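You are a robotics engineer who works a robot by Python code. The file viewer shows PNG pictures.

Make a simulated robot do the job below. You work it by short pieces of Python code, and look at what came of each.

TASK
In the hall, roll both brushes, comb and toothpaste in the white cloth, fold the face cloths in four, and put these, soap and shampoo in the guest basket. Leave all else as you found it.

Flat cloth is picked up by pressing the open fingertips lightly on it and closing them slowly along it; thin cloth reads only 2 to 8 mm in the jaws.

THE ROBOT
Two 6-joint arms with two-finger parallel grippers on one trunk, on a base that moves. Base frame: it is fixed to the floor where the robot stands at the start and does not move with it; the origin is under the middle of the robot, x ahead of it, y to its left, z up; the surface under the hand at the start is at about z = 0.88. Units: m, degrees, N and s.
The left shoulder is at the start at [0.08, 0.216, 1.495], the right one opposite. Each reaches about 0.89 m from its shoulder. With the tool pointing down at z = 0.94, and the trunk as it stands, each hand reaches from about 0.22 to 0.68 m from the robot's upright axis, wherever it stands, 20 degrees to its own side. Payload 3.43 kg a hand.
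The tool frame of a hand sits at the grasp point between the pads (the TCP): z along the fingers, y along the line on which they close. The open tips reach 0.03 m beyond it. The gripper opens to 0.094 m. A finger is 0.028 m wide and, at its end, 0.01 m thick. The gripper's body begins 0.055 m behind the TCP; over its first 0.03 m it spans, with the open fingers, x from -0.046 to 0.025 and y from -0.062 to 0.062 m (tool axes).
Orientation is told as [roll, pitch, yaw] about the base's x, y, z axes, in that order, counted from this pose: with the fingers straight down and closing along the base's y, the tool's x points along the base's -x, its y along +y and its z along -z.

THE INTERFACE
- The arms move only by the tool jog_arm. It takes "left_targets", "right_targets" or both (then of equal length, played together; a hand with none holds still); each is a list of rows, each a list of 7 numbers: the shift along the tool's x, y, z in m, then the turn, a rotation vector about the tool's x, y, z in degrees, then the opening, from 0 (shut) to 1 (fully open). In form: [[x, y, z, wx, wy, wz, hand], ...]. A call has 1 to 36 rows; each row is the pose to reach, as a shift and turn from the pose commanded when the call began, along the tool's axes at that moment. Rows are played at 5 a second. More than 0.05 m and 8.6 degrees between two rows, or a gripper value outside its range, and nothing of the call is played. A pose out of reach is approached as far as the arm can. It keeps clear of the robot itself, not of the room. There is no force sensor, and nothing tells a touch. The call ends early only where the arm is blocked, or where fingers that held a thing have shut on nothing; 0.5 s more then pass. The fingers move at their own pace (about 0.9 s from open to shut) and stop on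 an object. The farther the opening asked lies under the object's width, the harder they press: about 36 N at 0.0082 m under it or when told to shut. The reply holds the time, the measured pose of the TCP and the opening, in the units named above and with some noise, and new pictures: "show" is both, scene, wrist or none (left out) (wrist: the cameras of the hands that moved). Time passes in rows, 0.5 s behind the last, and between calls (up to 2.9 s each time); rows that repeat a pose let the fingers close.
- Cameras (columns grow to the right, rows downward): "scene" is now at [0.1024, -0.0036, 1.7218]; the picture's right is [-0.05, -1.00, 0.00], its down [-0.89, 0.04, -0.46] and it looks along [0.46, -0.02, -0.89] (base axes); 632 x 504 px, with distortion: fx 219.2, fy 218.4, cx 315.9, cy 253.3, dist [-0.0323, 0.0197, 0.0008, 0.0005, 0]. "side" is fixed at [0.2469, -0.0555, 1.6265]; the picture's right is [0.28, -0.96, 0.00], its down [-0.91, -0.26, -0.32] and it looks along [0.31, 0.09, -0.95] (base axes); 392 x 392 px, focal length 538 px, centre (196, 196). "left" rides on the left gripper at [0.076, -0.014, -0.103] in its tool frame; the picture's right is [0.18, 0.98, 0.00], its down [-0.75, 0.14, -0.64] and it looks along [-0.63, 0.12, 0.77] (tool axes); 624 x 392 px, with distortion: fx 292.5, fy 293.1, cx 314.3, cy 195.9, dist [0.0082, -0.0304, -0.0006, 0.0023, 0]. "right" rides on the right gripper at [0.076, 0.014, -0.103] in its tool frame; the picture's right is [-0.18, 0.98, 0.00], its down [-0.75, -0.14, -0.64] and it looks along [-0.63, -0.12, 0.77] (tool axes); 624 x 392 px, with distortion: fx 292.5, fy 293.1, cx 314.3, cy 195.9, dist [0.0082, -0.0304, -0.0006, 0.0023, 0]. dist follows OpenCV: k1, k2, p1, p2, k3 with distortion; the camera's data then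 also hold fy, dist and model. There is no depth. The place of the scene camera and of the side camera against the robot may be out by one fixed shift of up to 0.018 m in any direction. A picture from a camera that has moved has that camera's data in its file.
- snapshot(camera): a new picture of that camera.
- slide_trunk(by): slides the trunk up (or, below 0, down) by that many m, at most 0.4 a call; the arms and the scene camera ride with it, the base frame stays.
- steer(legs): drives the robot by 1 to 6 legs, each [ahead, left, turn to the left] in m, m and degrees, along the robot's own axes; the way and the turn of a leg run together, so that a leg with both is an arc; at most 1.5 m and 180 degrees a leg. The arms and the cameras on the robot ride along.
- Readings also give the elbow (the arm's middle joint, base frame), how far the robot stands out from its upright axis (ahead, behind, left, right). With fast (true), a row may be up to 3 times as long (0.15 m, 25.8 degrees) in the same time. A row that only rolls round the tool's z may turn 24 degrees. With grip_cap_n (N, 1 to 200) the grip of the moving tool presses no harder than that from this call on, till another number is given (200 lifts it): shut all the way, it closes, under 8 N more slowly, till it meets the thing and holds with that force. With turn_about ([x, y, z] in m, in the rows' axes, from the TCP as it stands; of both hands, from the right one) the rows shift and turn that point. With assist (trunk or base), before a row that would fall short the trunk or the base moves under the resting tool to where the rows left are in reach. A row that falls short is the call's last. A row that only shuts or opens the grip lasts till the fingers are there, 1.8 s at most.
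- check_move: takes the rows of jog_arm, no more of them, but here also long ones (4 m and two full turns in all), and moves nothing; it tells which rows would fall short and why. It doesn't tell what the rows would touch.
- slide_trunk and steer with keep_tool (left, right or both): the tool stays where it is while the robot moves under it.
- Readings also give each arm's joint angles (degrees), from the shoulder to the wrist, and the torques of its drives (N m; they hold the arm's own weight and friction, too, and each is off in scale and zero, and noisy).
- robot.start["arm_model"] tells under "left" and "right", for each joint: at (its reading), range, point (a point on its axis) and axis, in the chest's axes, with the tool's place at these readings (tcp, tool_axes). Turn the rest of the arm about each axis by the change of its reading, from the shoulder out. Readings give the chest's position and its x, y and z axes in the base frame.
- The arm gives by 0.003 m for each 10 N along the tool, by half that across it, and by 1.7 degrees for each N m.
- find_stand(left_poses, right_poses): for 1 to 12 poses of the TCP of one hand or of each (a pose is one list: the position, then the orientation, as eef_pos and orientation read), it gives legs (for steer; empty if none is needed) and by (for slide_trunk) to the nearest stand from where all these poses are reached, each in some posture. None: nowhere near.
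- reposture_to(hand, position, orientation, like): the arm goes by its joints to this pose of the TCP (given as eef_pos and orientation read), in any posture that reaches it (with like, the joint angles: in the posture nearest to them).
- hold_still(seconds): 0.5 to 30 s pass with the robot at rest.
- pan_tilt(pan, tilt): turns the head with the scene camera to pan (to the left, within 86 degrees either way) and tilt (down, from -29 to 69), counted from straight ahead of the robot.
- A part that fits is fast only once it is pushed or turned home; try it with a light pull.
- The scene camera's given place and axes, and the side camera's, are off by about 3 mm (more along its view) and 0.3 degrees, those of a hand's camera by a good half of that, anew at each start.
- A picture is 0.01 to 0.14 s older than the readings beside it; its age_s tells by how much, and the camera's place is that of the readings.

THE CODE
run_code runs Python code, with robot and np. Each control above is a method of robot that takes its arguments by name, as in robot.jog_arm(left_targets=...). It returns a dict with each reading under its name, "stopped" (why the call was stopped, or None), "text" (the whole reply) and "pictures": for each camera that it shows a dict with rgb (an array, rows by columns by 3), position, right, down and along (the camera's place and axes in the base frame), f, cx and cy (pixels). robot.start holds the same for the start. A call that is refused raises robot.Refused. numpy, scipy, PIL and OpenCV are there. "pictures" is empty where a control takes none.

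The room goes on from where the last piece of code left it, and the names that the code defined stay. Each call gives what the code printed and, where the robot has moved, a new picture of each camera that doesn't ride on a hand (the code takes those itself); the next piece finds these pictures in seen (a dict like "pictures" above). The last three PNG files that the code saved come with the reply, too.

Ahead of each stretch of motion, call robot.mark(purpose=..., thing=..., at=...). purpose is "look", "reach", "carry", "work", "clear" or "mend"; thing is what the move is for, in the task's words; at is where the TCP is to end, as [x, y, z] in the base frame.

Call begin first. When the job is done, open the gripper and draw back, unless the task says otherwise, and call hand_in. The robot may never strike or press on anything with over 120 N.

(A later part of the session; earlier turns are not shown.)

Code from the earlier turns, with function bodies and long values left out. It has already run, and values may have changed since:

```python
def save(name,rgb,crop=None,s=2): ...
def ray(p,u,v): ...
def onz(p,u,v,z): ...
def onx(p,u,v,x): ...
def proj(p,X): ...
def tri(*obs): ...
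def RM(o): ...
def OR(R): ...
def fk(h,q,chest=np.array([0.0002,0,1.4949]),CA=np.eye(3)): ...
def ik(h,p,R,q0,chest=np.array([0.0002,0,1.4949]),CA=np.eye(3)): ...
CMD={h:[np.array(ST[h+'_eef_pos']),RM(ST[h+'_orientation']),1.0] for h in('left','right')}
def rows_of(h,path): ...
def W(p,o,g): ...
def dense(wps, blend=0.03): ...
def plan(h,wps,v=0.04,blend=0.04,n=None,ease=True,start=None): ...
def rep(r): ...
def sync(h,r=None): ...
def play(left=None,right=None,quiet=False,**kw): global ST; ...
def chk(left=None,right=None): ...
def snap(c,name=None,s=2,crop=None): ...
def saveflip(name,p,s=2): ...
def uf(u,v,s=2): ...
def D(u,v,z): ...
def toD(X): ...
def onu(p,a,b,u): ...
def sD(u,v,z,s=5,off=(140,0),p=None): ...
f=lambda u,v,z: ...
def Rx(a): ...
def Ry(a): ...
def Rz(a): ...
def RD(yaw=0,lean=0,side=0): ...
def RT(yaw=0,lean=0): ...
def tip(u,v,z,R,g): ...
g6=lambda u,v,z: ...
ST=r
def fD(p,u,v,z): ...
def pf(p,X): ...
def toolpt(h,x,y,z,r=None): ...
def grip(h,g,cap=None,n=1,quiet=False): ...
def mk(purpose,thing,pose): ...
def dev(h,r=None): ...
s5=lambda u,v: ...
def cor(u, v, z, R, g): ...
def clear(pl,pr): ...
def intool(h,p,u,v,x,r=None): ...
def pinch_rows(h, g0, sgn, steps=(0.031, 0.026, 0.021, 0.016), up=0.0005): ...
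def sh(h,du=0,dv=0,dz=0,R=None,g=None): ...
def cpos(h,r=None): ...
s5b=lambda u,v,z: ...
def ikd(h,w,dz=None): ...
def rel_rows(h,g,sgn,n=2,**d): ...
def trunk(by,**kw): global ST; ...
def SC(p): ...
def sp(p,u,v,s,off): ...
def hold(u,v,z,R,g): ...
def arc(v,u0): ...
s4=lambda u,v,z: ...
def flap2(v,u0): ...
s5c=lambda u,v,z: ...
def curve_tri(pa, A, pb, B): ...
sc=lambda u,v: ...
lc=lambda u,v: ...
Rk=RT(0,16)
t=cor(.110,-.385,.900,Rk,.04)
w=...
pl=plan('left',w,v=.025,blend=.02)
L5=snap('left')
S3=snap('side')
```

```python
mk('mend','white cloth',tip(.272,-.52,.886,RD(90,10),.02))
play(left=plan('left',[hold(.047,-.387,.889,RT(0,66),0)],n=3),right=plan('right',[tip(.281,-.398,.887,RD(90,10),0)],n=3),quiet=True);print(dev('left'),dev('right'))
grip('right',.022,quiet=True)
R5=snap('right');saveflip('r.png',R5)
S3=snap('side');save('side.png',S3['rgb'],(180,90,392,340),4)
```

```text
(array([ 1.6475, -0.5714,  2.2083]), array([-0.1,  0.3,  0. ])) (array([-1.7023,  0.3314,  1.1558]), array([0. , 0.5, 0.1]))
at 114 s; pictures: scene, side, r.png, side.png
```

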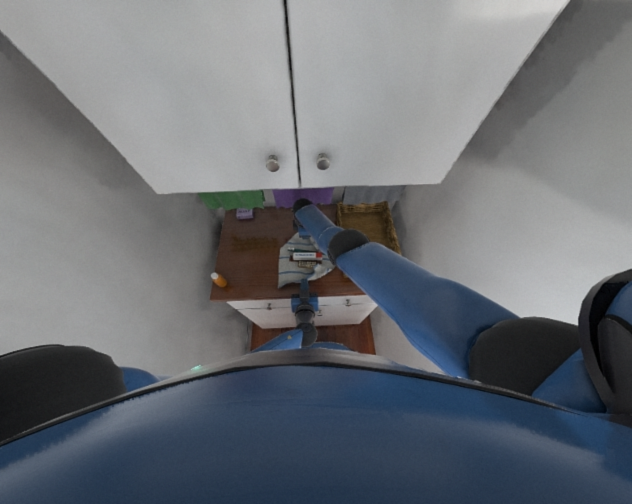

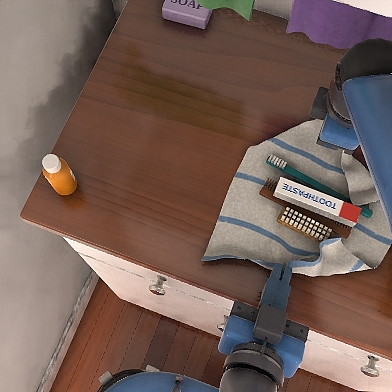

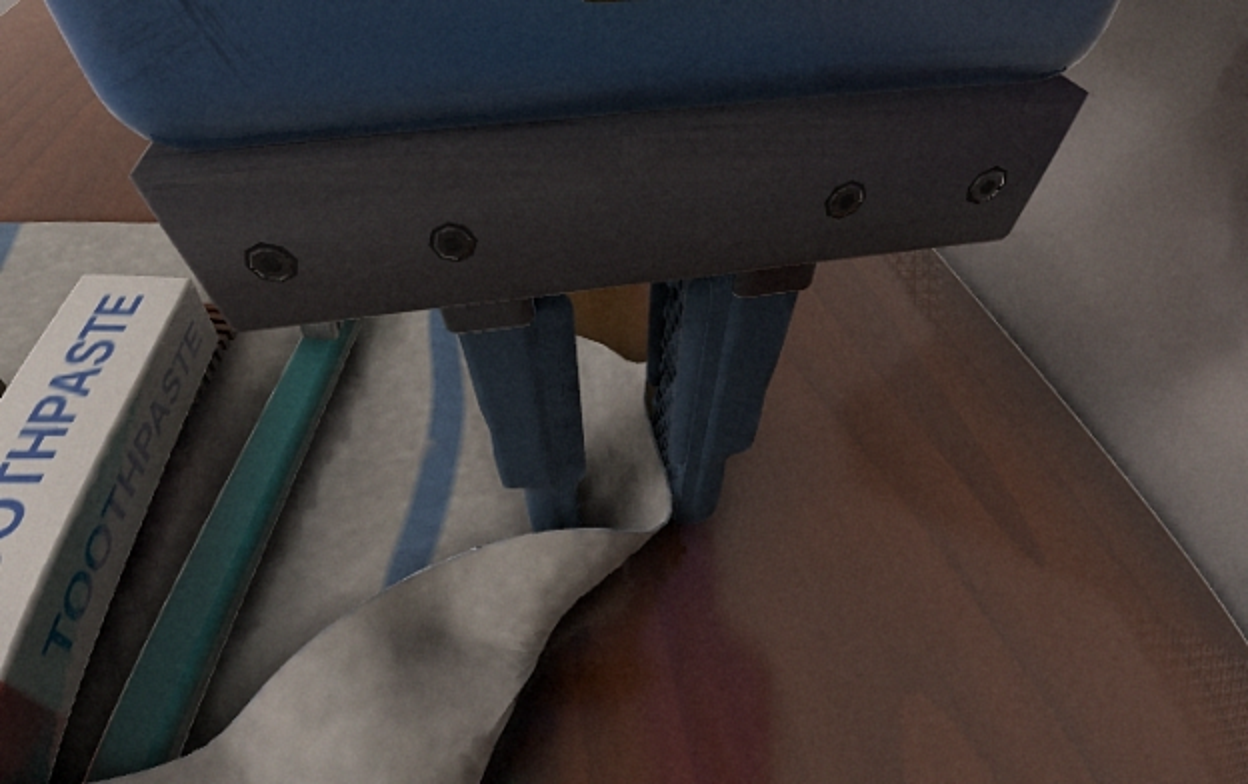

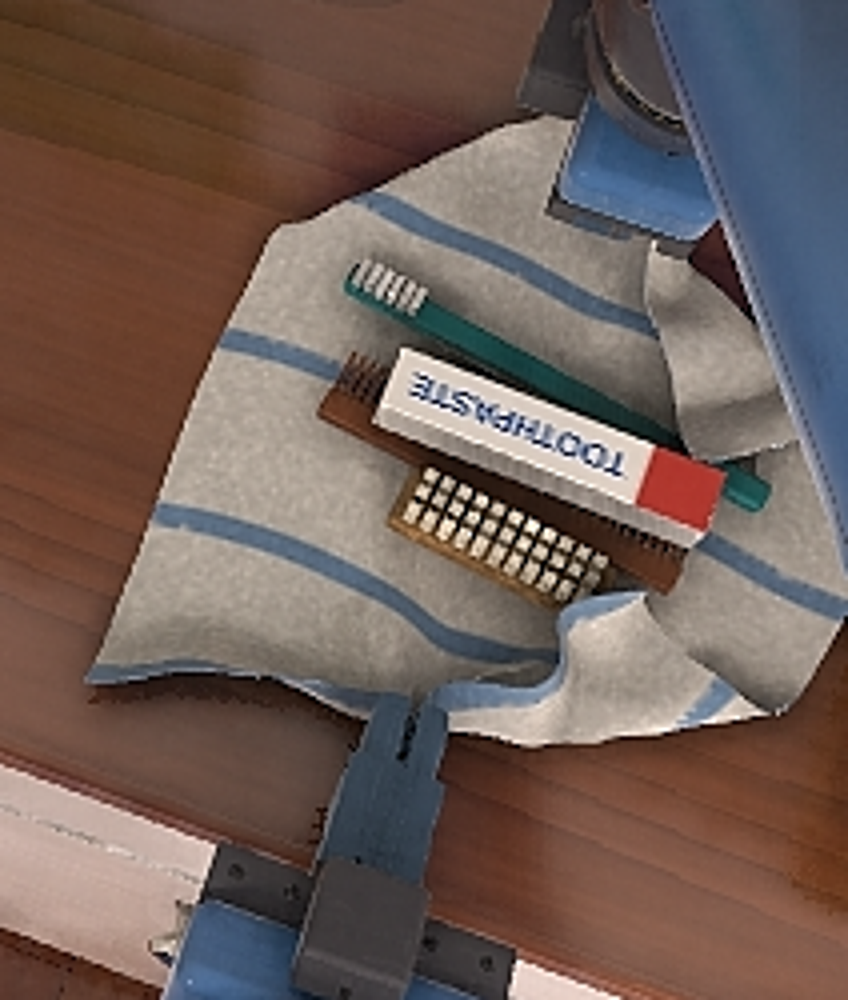

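```python
Rr9=RD(90,10)
play(right=plan('right',[tip(.281,-.43,.8885,Rr9,.022),tip(.279,-.492,.8885,Rr9,.022)],v=.015));print(dev('right'))
R5=snap('right');saveflip('r.png',R5)
S3=snap('side');save('side.png',S3['rgb'],(180,90,392,340),4)
```

```text
left [0.3883, -0.134, 0.9158] [-0.1, -65.2, -4.0] w 0.002 q [-59.5, -13.7, 0.0, 84.1, -73.0, -54.9, 97.5] tq [-0.69, 3.96, 0.57, 8.89, -1.13, -0.08, 0.03]
right [0.6263, -0.257, 0.9183] [-10.0, 0.0, 85.8] w 0.0218 q [-13.3, 32.8, 0.0, 45.7, -2.5, -68.8, -76.0] tq [-0.17, 25.0, -0.31, 4.68, -0.15, -0.01, -0.13]
t 115.8 stopped None chest [0.0024, -0.1179, 1.5044]
(array([-0.8388,  0.0809,  0.2558]), array([-0. , -0. ,  0.1]))
at 116 s; pictures: scene, side, r.png, side.png
```

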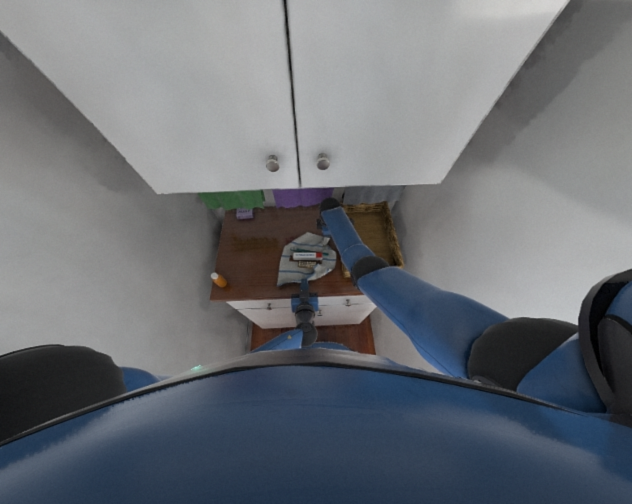

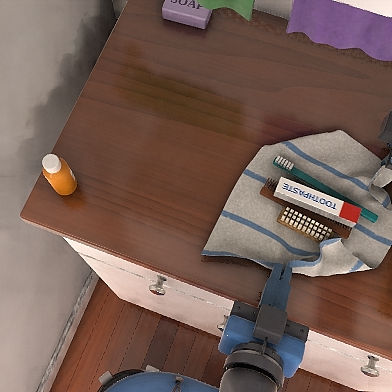

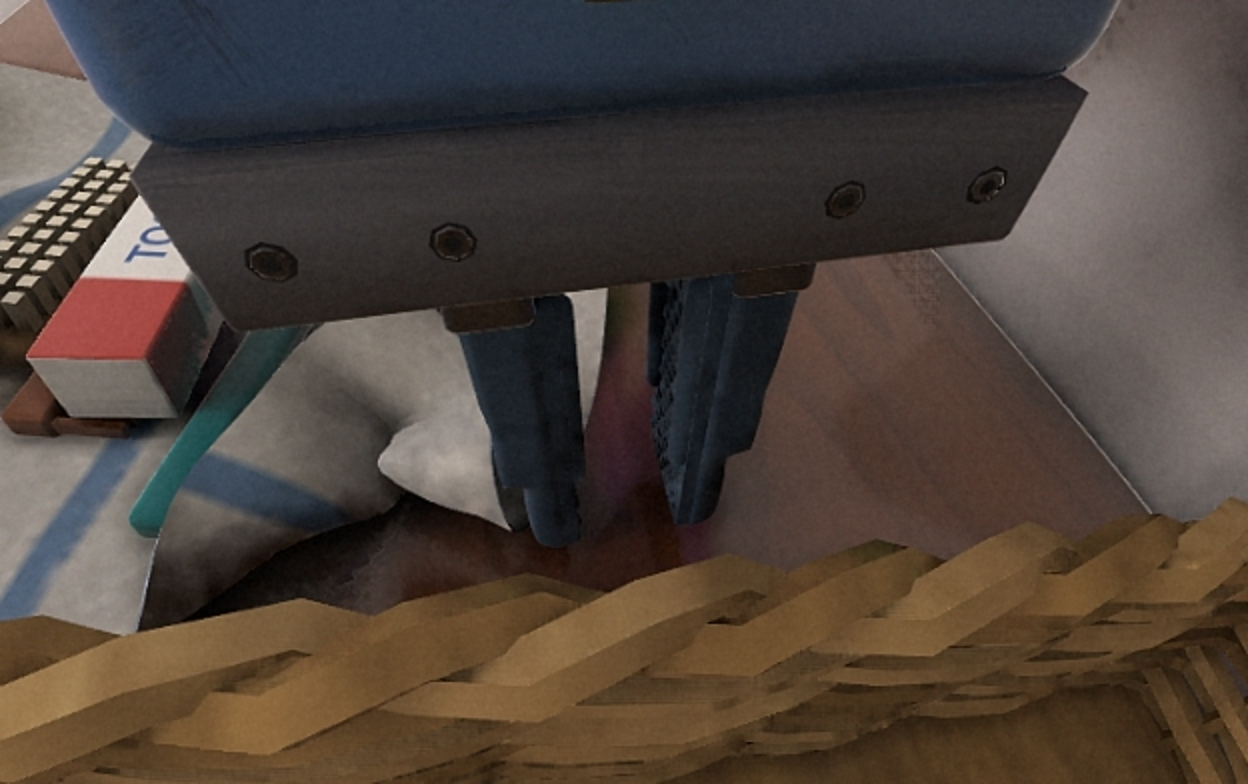

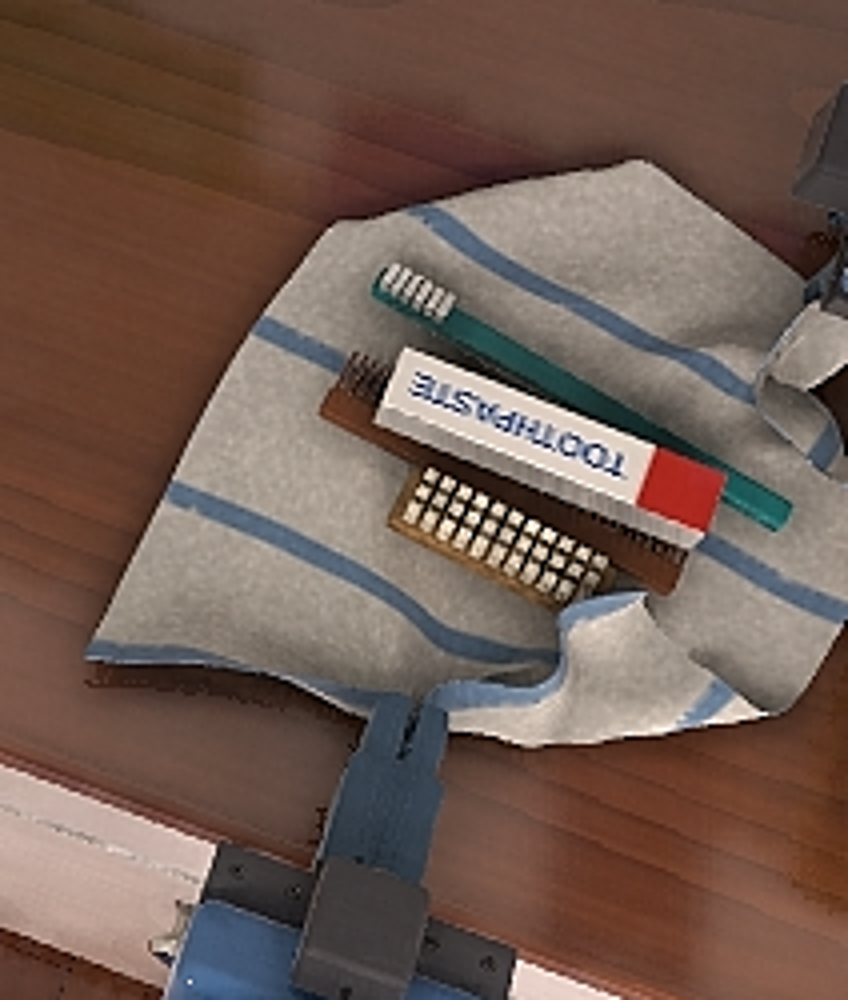

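```python
t=tip(.27,-.47,.95,RD(75,14),.04);mk('mend','white cloth',t)
pr=plan('right',[tip(.288,-.497,.90,Rr9,.022),tip(.282,-.495,.94,Rr9,.03),t],v=.025,blend=.02)
pl=plan('left',[hold(.044,-.387,.889,RT(0,66),.04)],n=3);pl+=[pl[-1]]*2
pl+=plan('left',[hold(.03,-.385,.92,RT(0,60),.04),hold(.04,-.33,.96,RT(0,50),.05)],start=pl[-1],v=.03)
play(left=pl,right=pr)
R5=snap('right');saveflip('r.png',R5);L5=snap('left');saveflip('l.png',L5)
S3=snap('side');save('side.png',S3['rgb'],(180,90,392,340),4)
```

```text
left [0.3945, -0.0771, 0.9921] [-0.2, -49.1, -4.3] w 0.0511 q [-43.6, -22.9, 0.0, 114.2, -37.8, -57.7, 54.3] tq [-1.36, 2.3, 0.64, 9.79, -0.94, 0.59, 0.06]
right [0.6179, -0.234, 0.9787] [-13.3, -3.5, 71.3] w 0.039 q [-16.3, 26.6, 0.0, 66.7, -3.9, -80.1, -58.5] tq [0.02, 23.15, -0.4, 5.1, -0.17, 0.04, -0.13]
t 118.6 stopped None chest [0.0025, -0.1176, 1.5044]
at 119 s; pictures: scene, side, r.png, l.png, side.png
```

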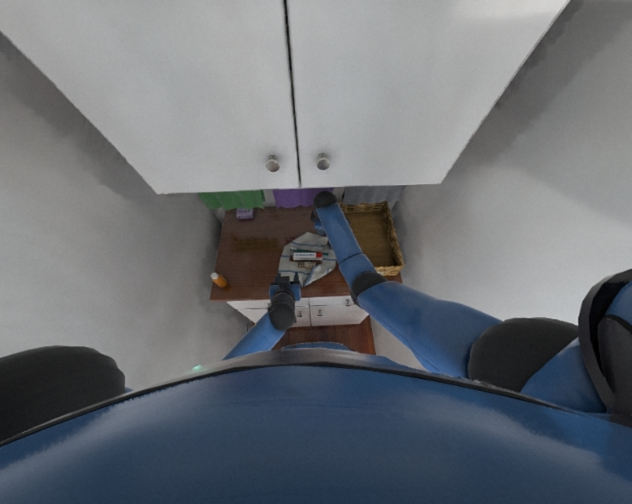

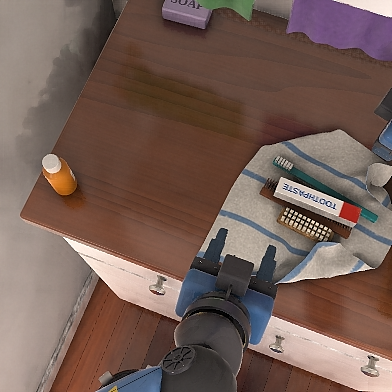

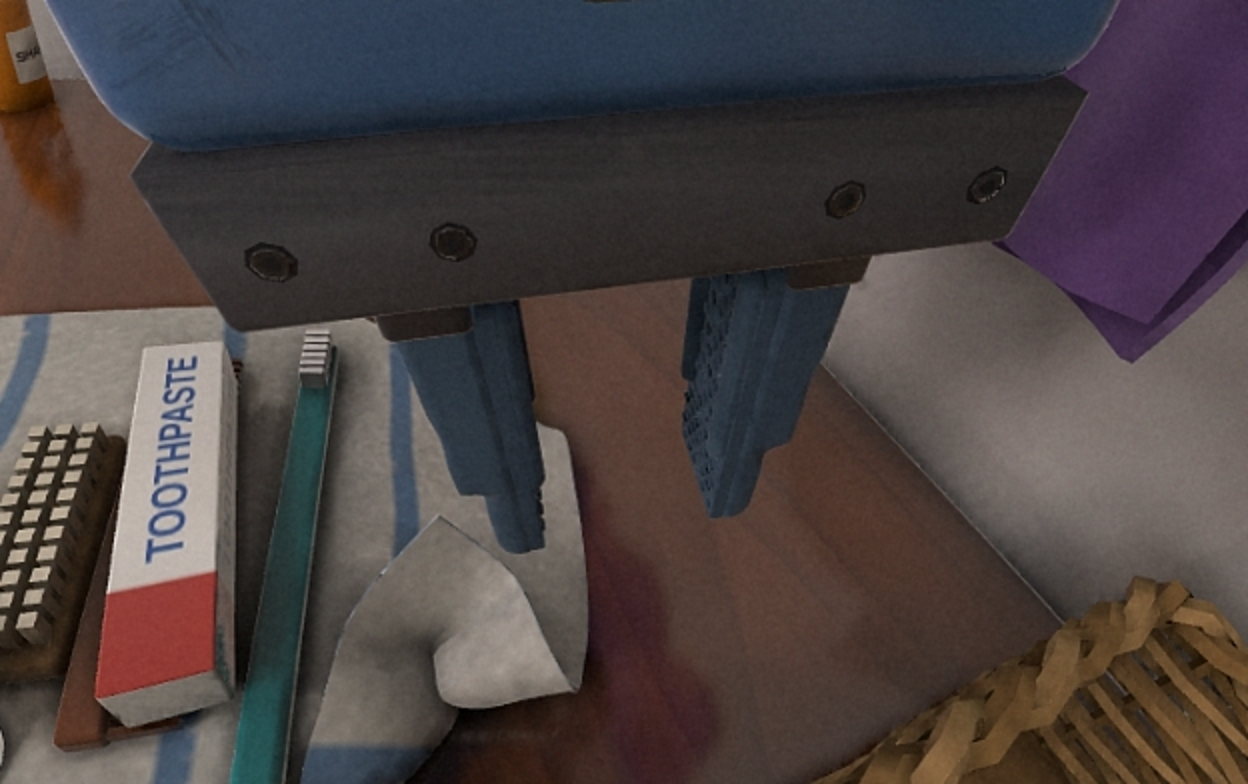

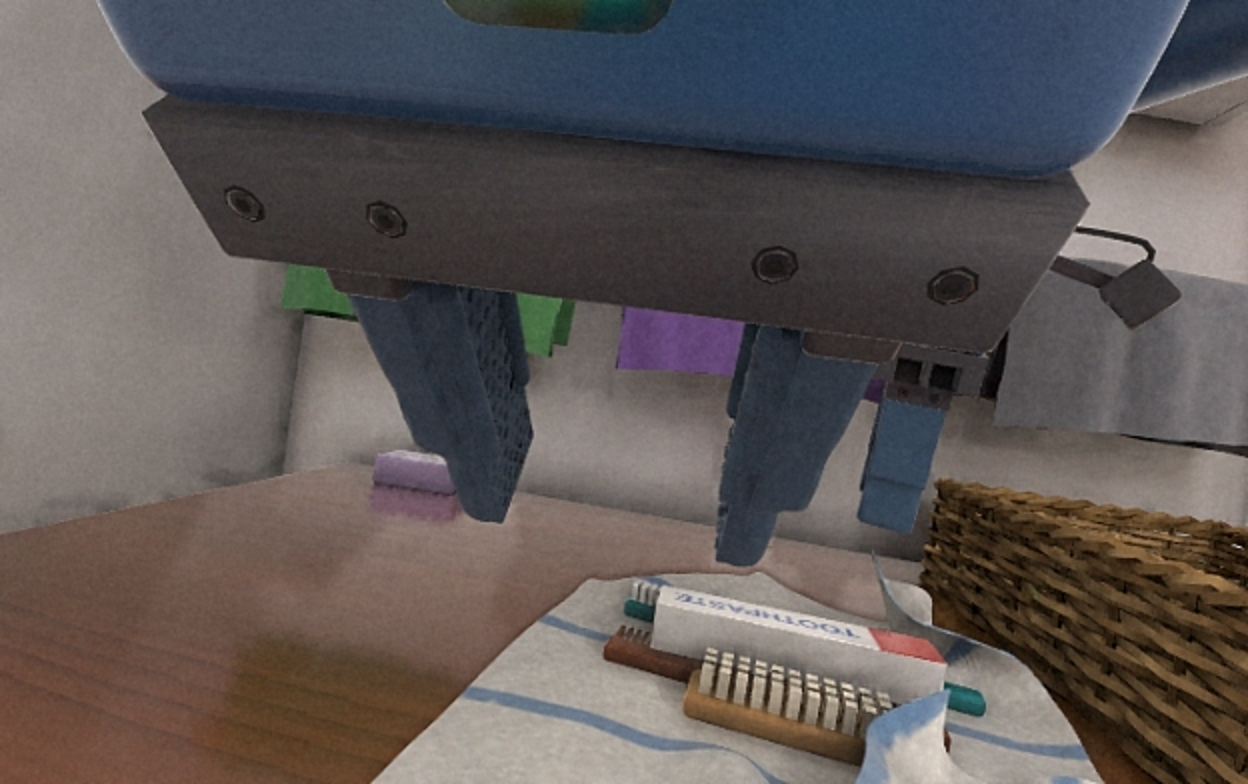

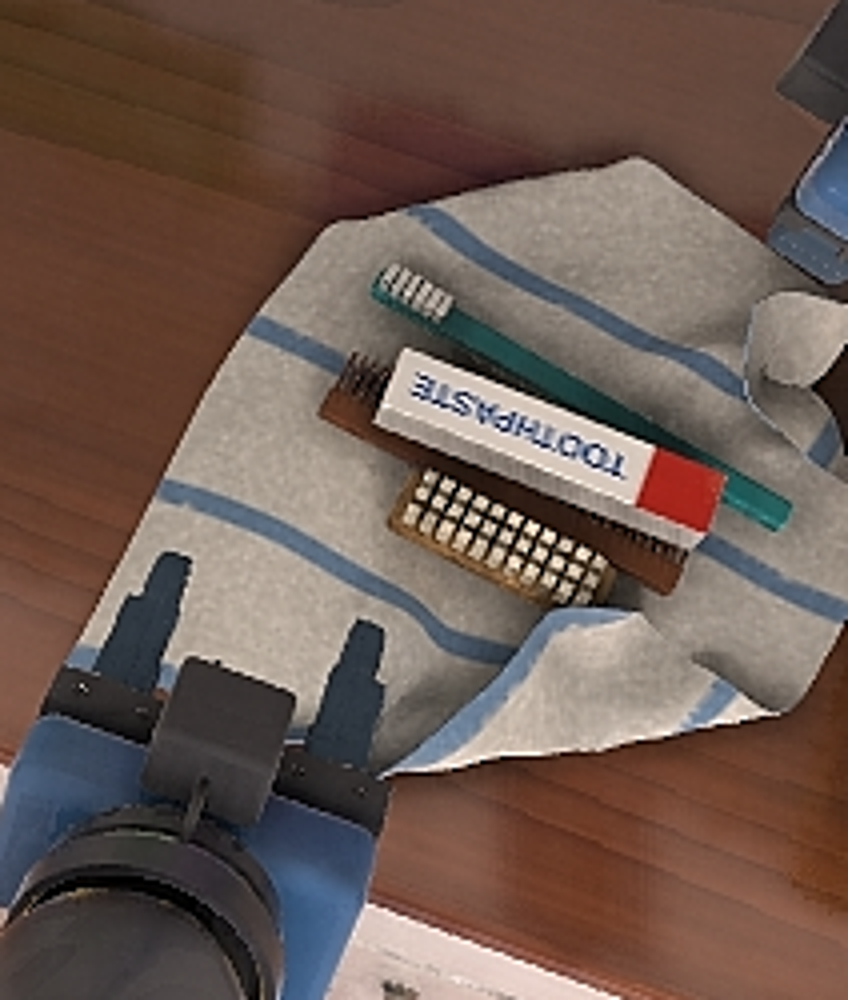

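```python
sc=lambda u,v:sp(S3,u,v,4,(180,90));lc=lambda u,v:(L5,*uf(u,v));rc=lambda u,v:(R5,*uf(u,v))
X,e=tri(rc(440,516),lc(873,551));print('FR tip',toD(X),e,(proj(SC(S3),X)-[180,90]+.5)*4)
curve_tri(rc,[(385,568),(345,625),(322,705),(480,542),(515,578),(545,640),(575,690)],sc,[(845,300),(800,292),(765,298),(750,320),(745,370),(750,405),(780,435),(815,465)])
X,e=tri(lc(948,690),sc(642,613));print('NR tip',toD(X),e)
curve_tri(lc,[(910,702),(872,722),(866,750)],sc,[(642,613),(600,609),(548,611),(520,655),(470,710),(385,772)])
print('NR side',[s4(u,v,z) for u,v,z in[(690,655,.905),(780,713,.885),(385,772,.885),(600,752,.89)]])
print('outline',[s4(u,v,.883) for u,v in[(65,662),(160,490),(252,322),(328,224),(410,208),(640,157),(770,243),(845,610),(845,480)]])
print('comb',[s4(u,v,.887) for u,v in[(320,412),(670,595),(352,352)]],'box',[s4(u,v,.908) for u,v in[(378,405),(708,533),(402,348),(725,477)]])
print('tb',s4(385,275,.893),s4(783,515,.893),'nb',s4(388,520,.886),s4(570,612,.886))
```

```text
FR tip [ 0.2286 -0.4527  0.9288] [0.002, 0.002] [[755.4046 300.7863]]
(385, 568) [ 0.2139 -0.4564  0.9202] 0.0
(345, 625) [ 0.2023 -0.4632  0.9097] 0.0001
(322, 705) [ 0.1941 -0.4788  0.9038] 0.0
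(480, 542) [ 0.235  -0.4655  0.935 ] 0.0009
(515, 578) [ 0.2445 -0.4696  0.9173] 0.0011
(545, 640) [ 0.249  -0.4857  0.9107] 0.0
(575, 690) [ 0.2812 -0.4753  0.8071] 0.0
NR tip [ 0.1128 -0.4483  0.9103] [0.0007, 0.0007]
(910, 702) [ 0.11   -0.4345  0.9052] 0.0001
(872, 722) [ 0.1065 -0.4219  0.8976] 0.0
(866, 750) [ 0.102  -0.4197  0.8902] 0.0
NR side [array([ 0.1057, -0.4692,  0.905 ]), array([ 0.103 , -0.5078,  0.885 ]), array([ 0.0354, -0.3853,  0.885 ]), array([ 0.0667, -0.452 ,  0.89  ])]
outline [array([ 0.0336, -0.2682,  0.883 ]), array([ 0.1048, -0.2783,  0.883 ]), array([ 0.1782, -0.2884,  0.883 ]), array([ 0.2258, -0.3025,  0.883 ]), array([ 0.2428, -0.3294,  0.883 ]), array([ 0.2937, -0.4052,  0.883 ]), array([ 0.2763, -0.4605,  0.883 ]), array([ 0.1476, -0.5208,  0.883 ]), array([ 0.1948, -0.5092,  0.883 ])]
comb [array([ 0.1519, -0.3231,  0.887 ]), array([ 0.1299, -0.4605,  0.887 ]), array([ 0.1781, -0.3268,  0.887 ])] box [array([ 0.1537, -0.3416,  0.908 ]), array([ 0.1488, -0.4632,  0.908 ]), array([ 0.1773, -0.3431,  0.908 ]), array([ 0.1706, -0.4635,  0.908 ])]
tb [ 0.2089 -0.3289  0.893 ] [ 0.1701 -0.4893  0.893 ] nb [ 0.1218 -0.3588  0.886 ] [ 0.1119 -0.4292  0.886 ]
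at 119 s; pictures: none, as the robot has not moved
```

```python
Ra=RT(-12,4)
t=tip(.228,-.466,.945,Ra,.04);mk('mend','white cloth',t)
pr=plan('right',[tip(.25,-.468,.955,RT(30,8),.04),t],blend=.03);chk(right=pr)
play(right=pr,quiet=True)
R5=snap('right');saveflip('r.png',R5);print(pf(R5,[D(.2286,-.4527,.9288)]))
```

```text
14 rows; every row is in reach
[[572. 537.]]
at 122 s; pictures: scene, side, r.png
```

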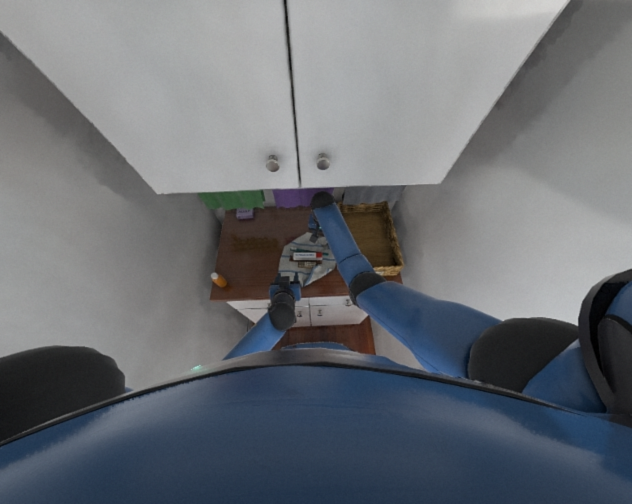

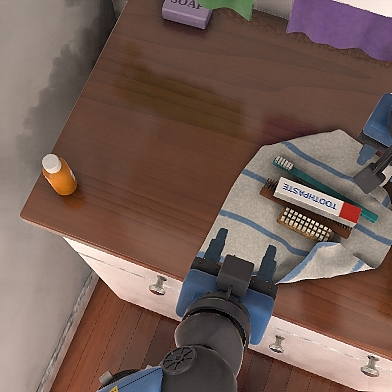

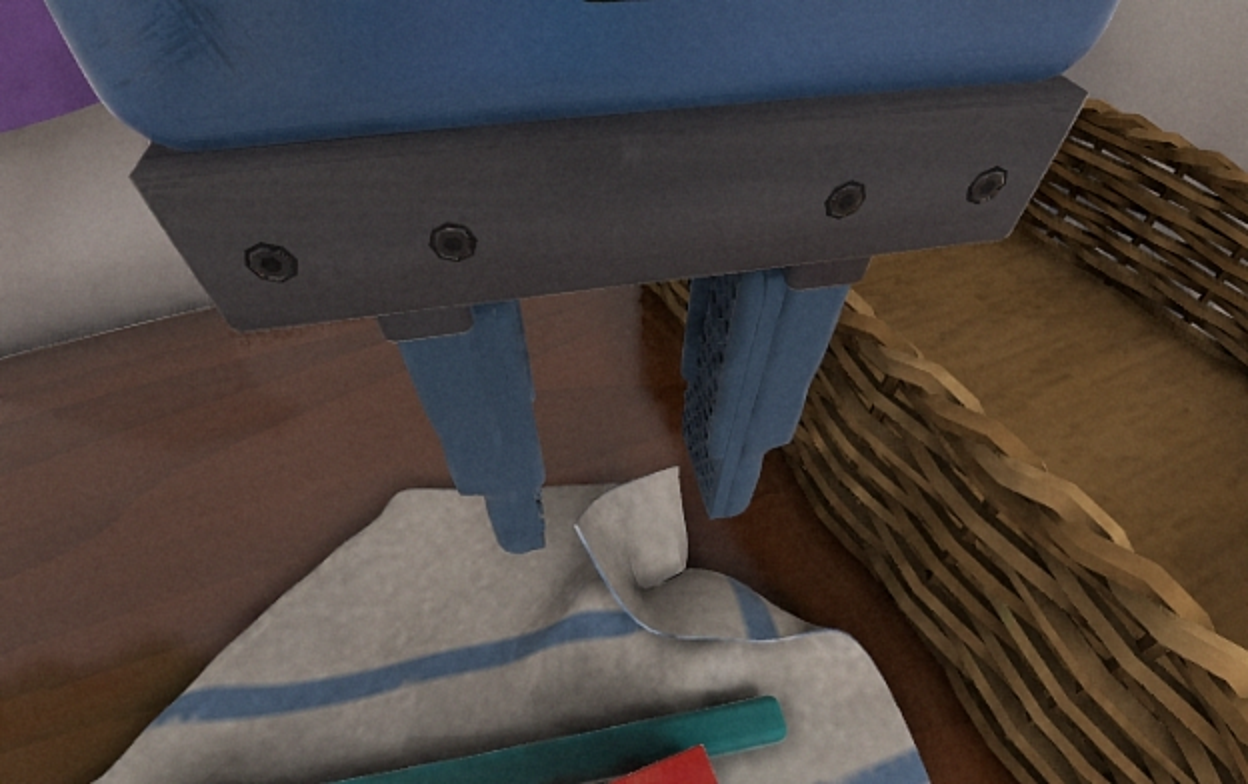

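```python
play(right=plan('right',[tip(.231,-.465,.913,Ra,.04)],v=.02),quiet=True)
grip('right',0,cap=25,quiet=True);print(ST['right_width'])
t=tip(.278,-.508,.892,RT(-20,4),0);mk('mend','white cloth',t)
play(right=plan('right',[tip(.255,-.487,.918,RT(-16,4),0),t],v=.02,blend=.02));print(dev('right'))
R5=snap('right');saveflip('r.png',R5)
S3=snap('side');save('side.png',S3['rgb'],(180,90,392,340),4)
```

```text
0.002
left [0.3942, -0.0771, 0.9922] [-0.1, -49.1, -4.3] w 0.0511 q [-43.6, -22.8, 0.0, 114.2, -37.9, -57.7, 54.4] tq [-0.65, 1.8, 0.63, 10.14, -0.84, 0.63, 0.04]
right [0.6277, -0.2721, 0.9228] [0.0, -3.8, -24.0] w 0.002 q [-11.6, 39.1, 0.0, 35.7, -2.1, -71.5, 32.1] tq [0.13, 25.97, -0.37, 4.14, -0.25, 0.03, -0.1]
t 126.7 stopped None chest [0.0019, -0.1175, 1.5044]
(array([-0.5535,  0.4126,  0.8731]), array([0.1, 0.2, 0.3]))
at 127 s; pictures: scene, side, r.png, side.png
```

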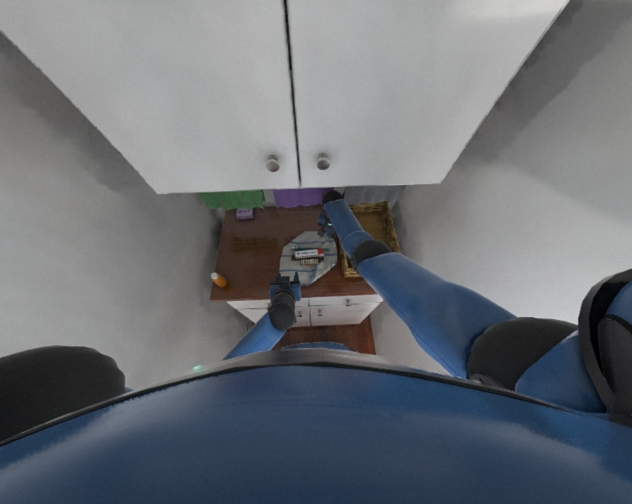

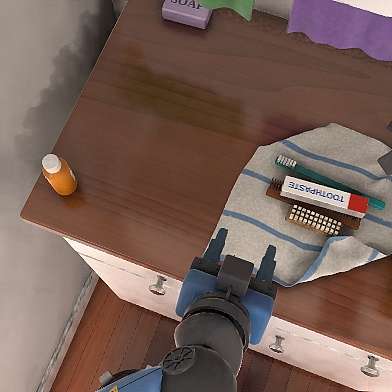

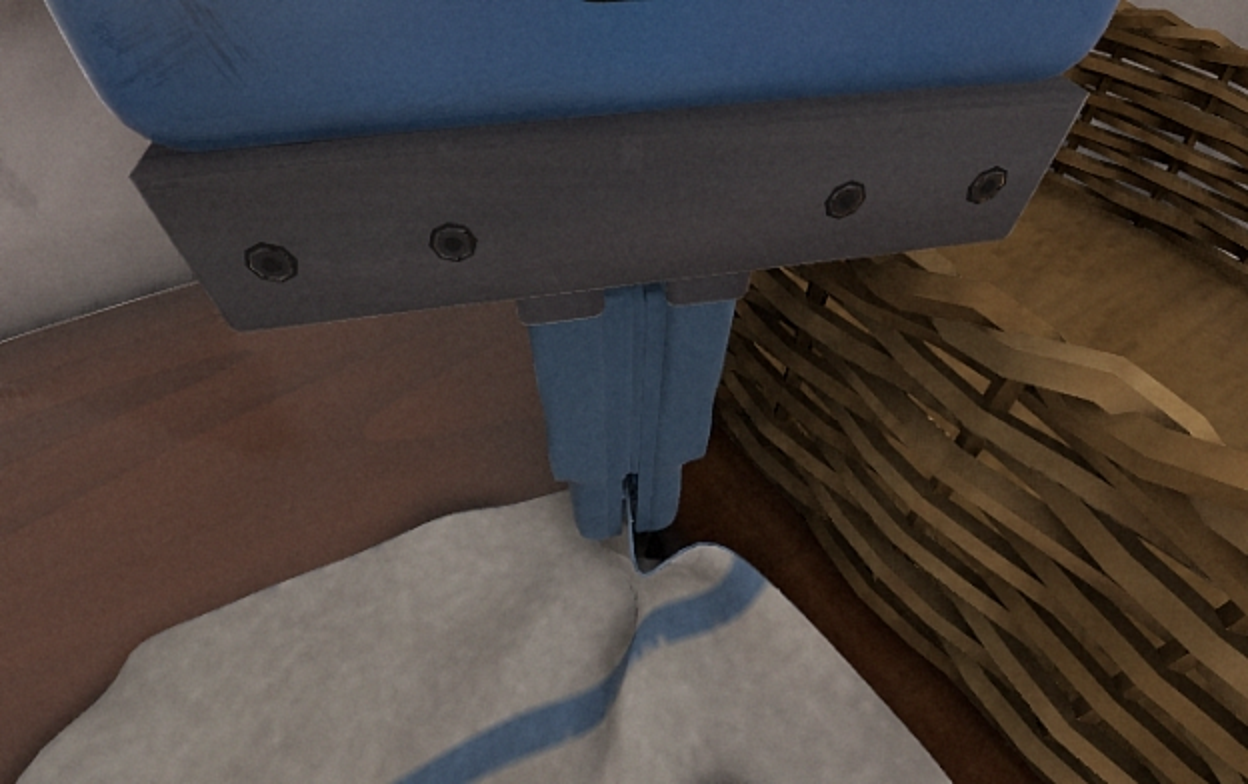

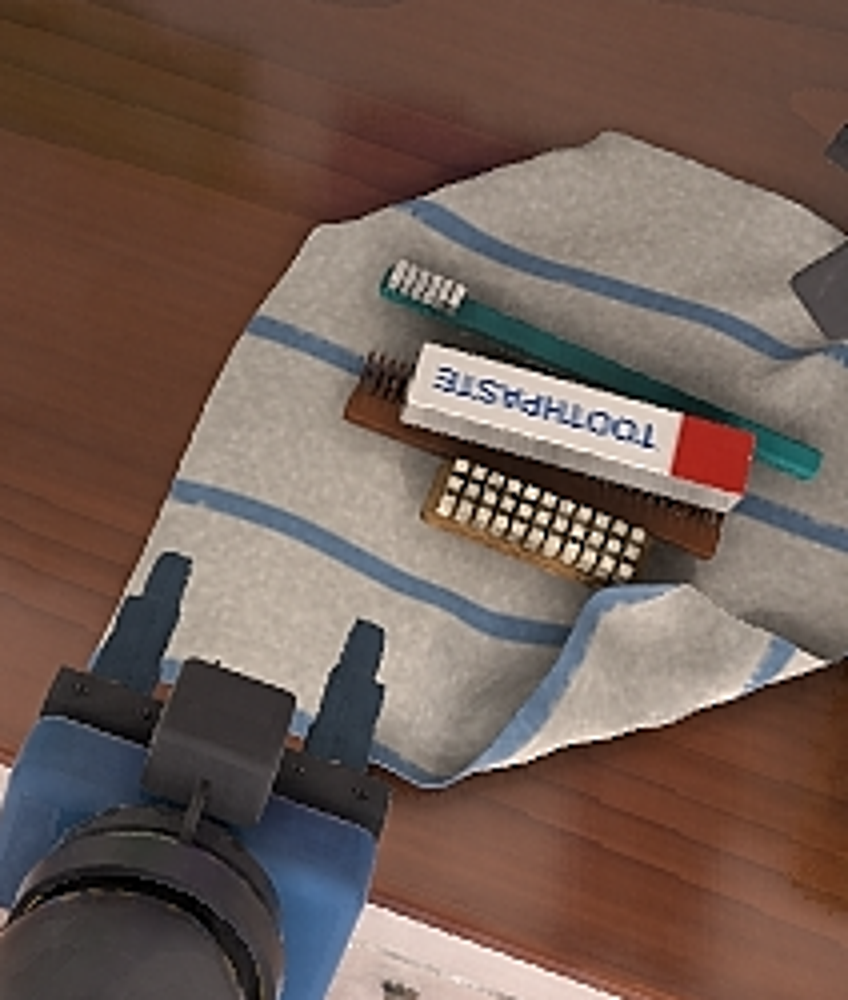

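```python
a=s4(400,203,.884);b=s4(570,150,.884);print(s4(315,228,.884),a,b,s4(610,131,.884))
m=(a+b)[:2]/2;dv=(b-a)[:2]/np.linalg.norm((b-a)[:2]);nrm=np.array([-dv[1],dv[0]]);print(m,nrm)
yw=-np.degrees(np.arctan2(nrm[0],nrm[1]));print(yw)
Rb=RT(yw,0);c=m-nrm*.011
t=tip(*c,.91,Rb,.036)
pl=plan('left',[tip(.15,-.32,.965,RT(-25,22),.04),tip(*c,.935,Rb,.036),t],blend=.04)
print(clear(pl,[tuple(CMD['right'])]));chk(left=pl)
mk('mend','white cloth',t);play(left=pl)
L5=snap('left');saveflip('l.png',L5);print(pf(L5,[D(*a),D(*b)]))
```

```text
[ 0.222  -0.2984  0.884 ] [ 0.243  -0.3253  0.884 ] [ 0.2867 -0.3793  0.884 ] [ 0.2998 -0.3914  0.884 ]
[ 0.2649 -0.3523] [0.7774 0.629 ]
-51.02488536171671
[0.211 0.2   0.184 0.169 0.156 0.142 0.121 0.102 0.079 0.062 0.054 0.053]
12 rows; every row is in reach
left [0.6208, -0.1226, 0.9382] [-0.6, 0.7, -55.3] w 0.0371 q [-18.1, 42.5, 0.0, 32.2, 0.1, -75.7, -33.1] tq [-0.27, 19.66, 0.57, 8.88, -0.04, 0.03, 0.06]
right [0.6275, -0.272, 0.9225] [0.0, -3.8, -24.0] w 0.002 q [-11.6, 39.0, 0.0, 35.7, -2.1, -71.5, 32.1] tq [0.29, 26.19, -0.26, 4.19, -0.2, -0.02, -0.09]
t 129.5 stopped None chest [0.002, -0.1174, 1.5044]
[[555. 651.]
 [609. 431.]]
at 130 s; pictures: scene, side, l.png
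```

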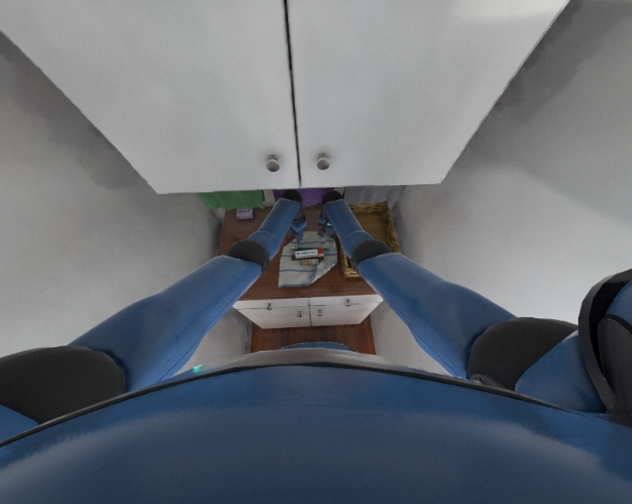

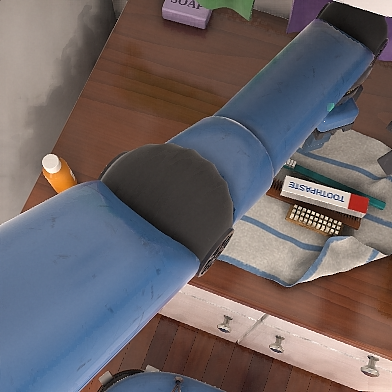

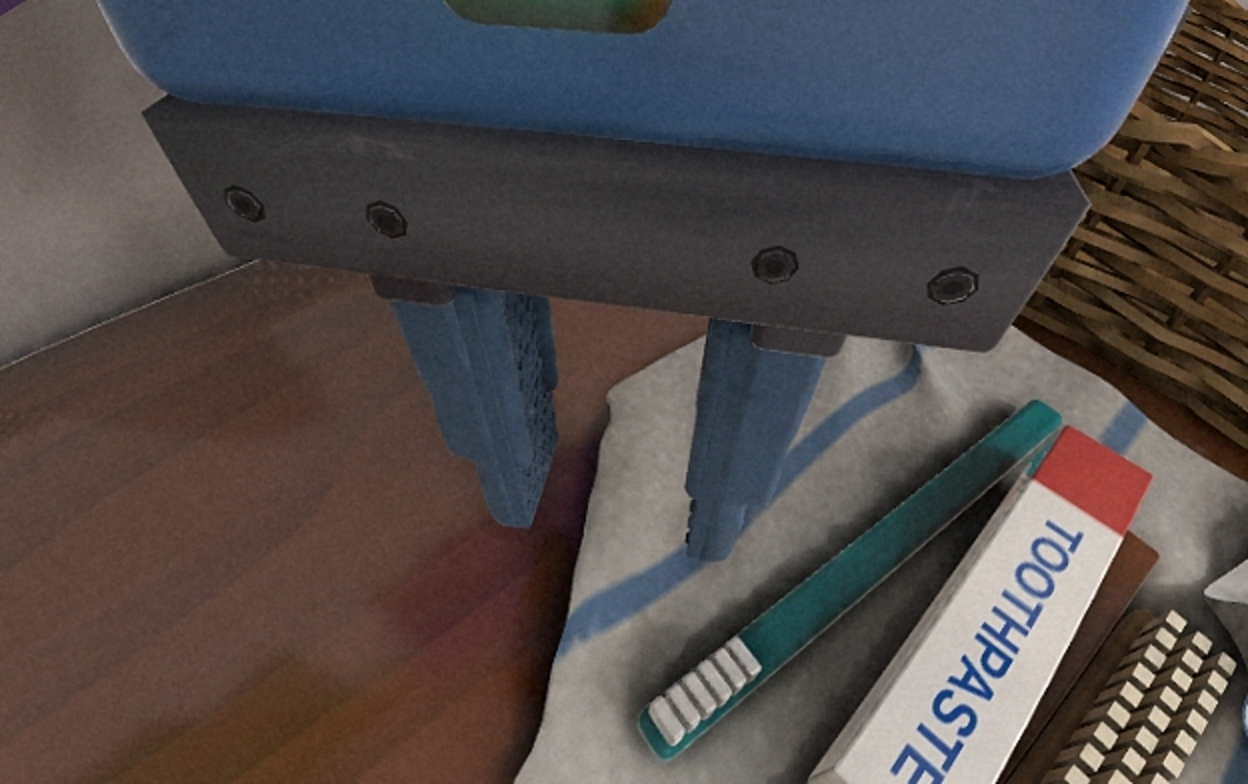

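```python
print(dev('left'))
t=tip(*c,.8812,Rb,.036)
play(left=plan('left',[tip(*c,.889,Rb,.036),t],n=5,blend=.01),quiet=True);print(dev('left'))
play(left=pinch_rows('left',.036,-1,(.031,.026,.021,.016),0),grip_cap_n=25);print(dev('left'))
L5=snap('left');saveflip('l.png',L5)
```

```text
(array([ 1.0803,  0.9086, -1.8   ]), array([0.2, 0.9, 0. ]))
(array([0.0209, 0.3275, 7.3   ]), array([0.2, 0.9, 0. ]))
left [0.6074, -0.1311, 0.9182] [-0.6, 0.7, -55.2] w 0.002 q [-19.4, 42.3, 0.0, 28.6, 0.1, -71.9, -31.7] tq [-0.9, 20.24, 0.55, 8.8, -0.05, -0.07, 0.05]
right [0.6278, -0.2722, 0.9223] [0.0, -3.8, -24.0] w 0.002 q [-11.7, 39.1, 0.0, 35.4, -2.1, -71.3, 32.1] tq [0.23, 25.6, -0.36, 4.63, -0.13, -0.1, -0.12]
t 132.4 stopped None chest [0.0025, -0.1177, 1.505]
(array([0.0167, 0.8625, 7.    ]), array([0.2, 0.9, 0.1]))
at 132 s; pictures: scene, side, l.png
```

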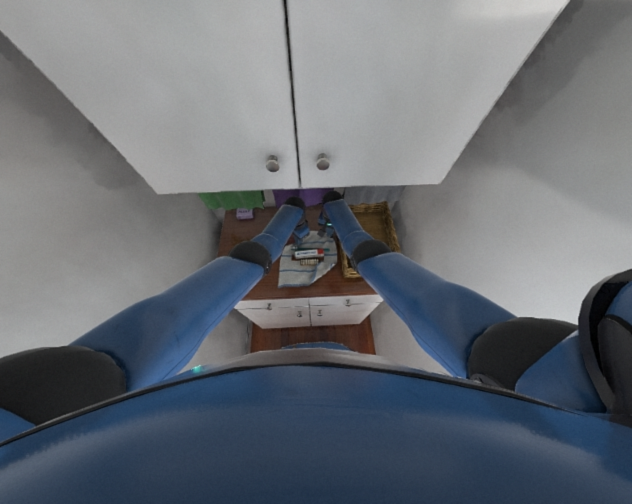

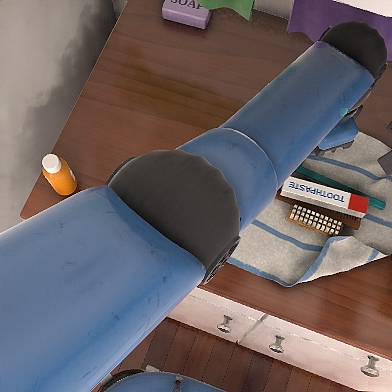

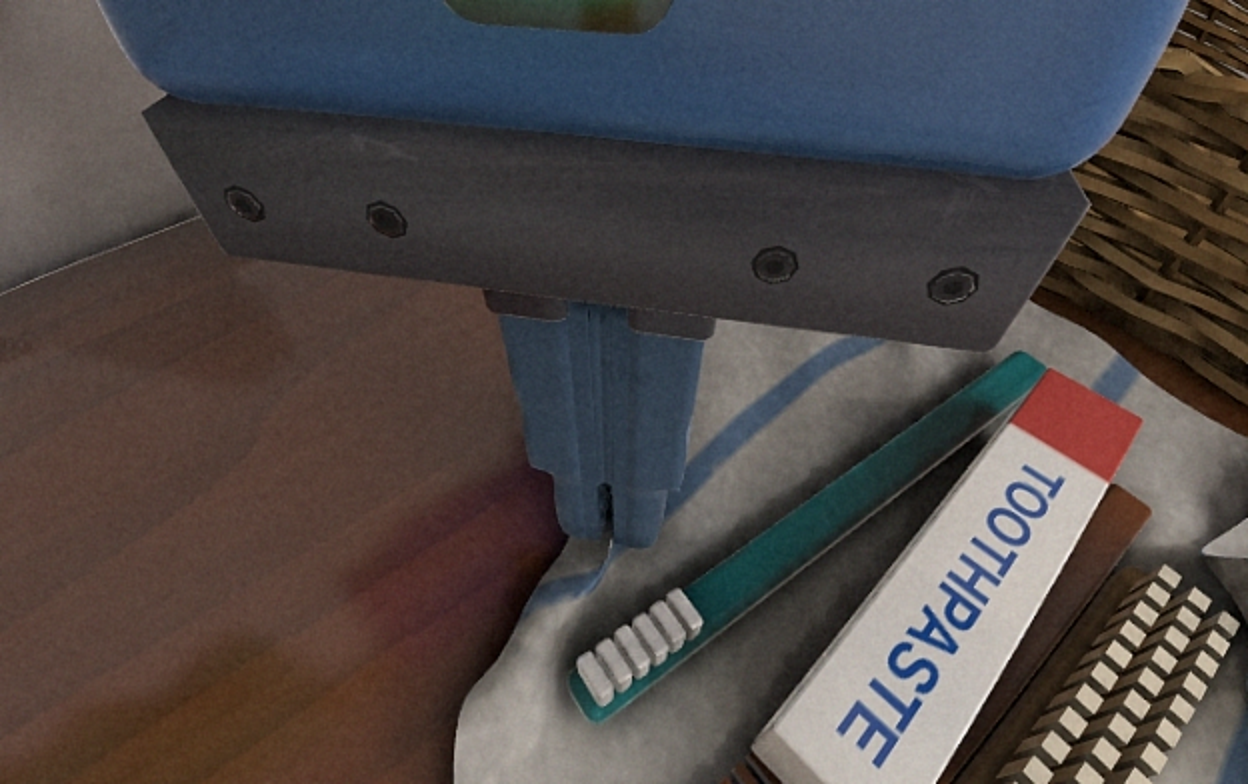

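```python
print(ST['text'][:1500]);print(list(ST.keys()))
print(ikd('left',tuple(CMD['left'])),CMD['left'][0])
r=robot.check_move(left_targets=[[0,0,0,0,0,0,0],[0,0,.007,0,0,0,0]]);print(r['text'][:600])
```

```text
time_s: 132.4
left_eef_pos: [0.6074, -0.1311, 0.9182]
left_orientation: [-0.6, 0.7, -55.2]
left_width: 0.002
left_joint angles: [-19.4, 42.3, 0.0, 28.6, 0.1, -71.9, -31.7]
left_joint torques: [-0.9, 20.24, 0.55, 8.8, -0.05, -0.07, 0.05]
left_elbow: [0.346, -0.017, 1.262]
right_eef_pos: [0.6278, -0.2722, 0.9223]
right_orientation: [0.0, -3.8, -24.0]
right_width: 0.002
right_joint angles: [-11.7, 39.1, 0.0, 35.4, -2.1, -71.3, 32.1]
right_joint torques: [0.23, 25.6, -0.36, 4.63, -0.13, -0.1, -0.12]
right_elbow: [0.322, -0.305, 1.248]
left joints allow a turn about the tool's z of: [140.0, -200.0]
trunk travel left (down, up): [-0.837, 0.003]
robot x, y, heading: [-0.001, -0.1174, -4.2]
stands out: [0.68, 0.34, 0.35, 0.34]
chest position: [0.0025, -0.1177, 1.505]
chest axes: [[0.9973, -0.0728, -0.0002], [0.0728, 0.9973, 0.0], [0.0002, 0.0, 1.0]]
head pan, tilt: [-2.9, 62.4]
['stopped', 'text', 'time_s', 'left_eef_pos', 'left_orientation', 'left_width', 'left_joint angles', 'left_joint torques', 'left_elbow', 'right_eef_pos', 'right_orientation', 'right_width', 'right_joint angles', 'right_joint torques', 'right_elbow', "left joints allow a turn about the tool's z of", 'trunk travel left (down, up)', 'robot x, y, heading', 'stands out', 'chest position', 'chest axes', 'head pan, tilt', 'pictures']
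(np.True_, array([-19.5,  42.7,   0. ,  26.4,  -0. , -69.1, -31.6]), array([-0.02, -0.27,  1.26])) [ 0.6073 -0.132   0.9112]
every row is in reach
at 132 s; pictures: scene, side
```

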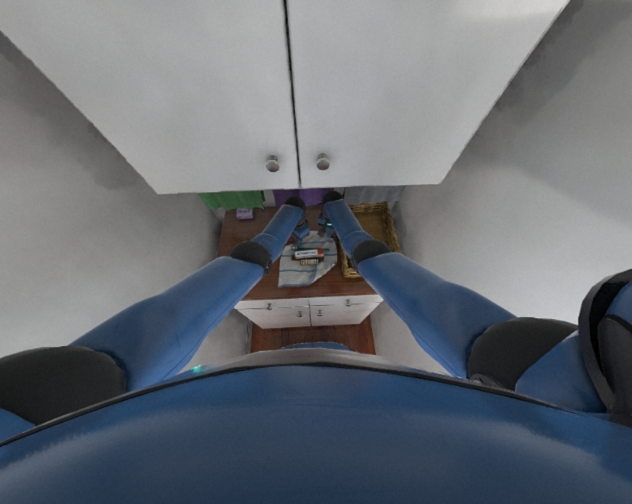

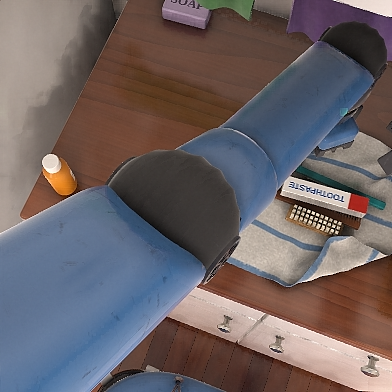

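```python
STD=('time_s','left_','right_','trunk travel','robot x','stands out','chest','head pan','left joints allow','right joints allow')
def play(left=None,right=None,quiet=False,**kw):
    global ST
    paths={h:list(p) for h,p in(('left',left),('right',right)) if p}
    n=max(len(p) for p in paths.values())
    for p in paths.values(): p+= [p[-1]]*(n-len(p))
    for i in range(0,n,36):
        r=robot.jog_arm(**{h+'_targets':rows_of(h,p[i:i+36]) for h,p in paths.items()},**kw);ST=r
        for h,p in paths.items(): CMD[h]=list(p[i:i+36][-1])
        odd=[l for l in r['text'].splitlines() if not l.startswith(STD)]
        if odd: print('REPLY:',odd)
        if r['stopped'] or any(np.linalg.norm(dev(h)[0])>5 for h in paths):
            print([dev(h) for h in paths]);rep(r)
            for h in paths: sync(h,r)
            raise RuntimeError('stopped/off: '+str(r['stopped']))
    if not quiet: rep(r)
    return r
sync('left')
def tp(h): p,R,_=CMD[h];return toD(p+.03*R[:,2])
print(tp('left'),tp('right'))
wl=tip(.265,-.362,.962,RD(-45,22),0);wr=tip(.292,-.503,.945,RD(-20,22),0)
pl=plan('left',[wl],n=8);pr=plan('right',[wr],n=8);print(clear(pl,pr));chk(left=pl,right=pr)
```

```text
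[ 0.2442 -0.3677  0.8882] [ 0.278 -0.508  0.892]
[0.046 0.047 0.049 0.051 0.052 0.051 0.049 0.048]
8 rows; every row is in reach
at 132 s; pictures: scene, side
```

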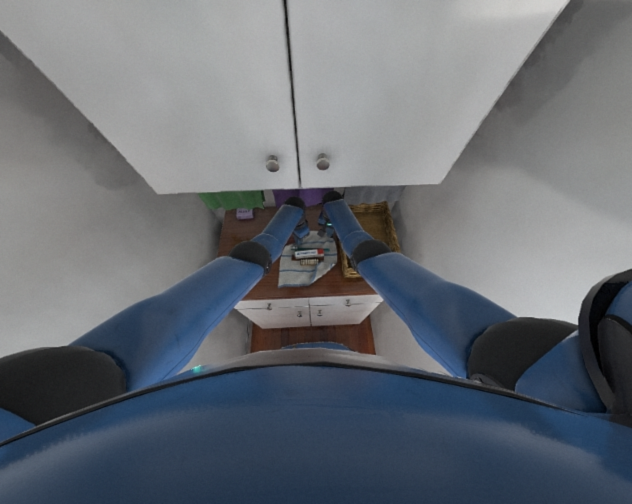

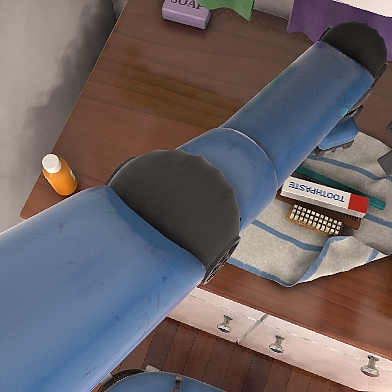

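```python
S3=snap('side'); Lc=snap('left'); Rc=snap('right')
save('side.png',S3['rgb'],(180,90,392,340),4)
saveflip('l.png',Lc); saveflip('r.png',Rc)
```

```text
at 132 s; pictures: side.png, l.png, r.png
```

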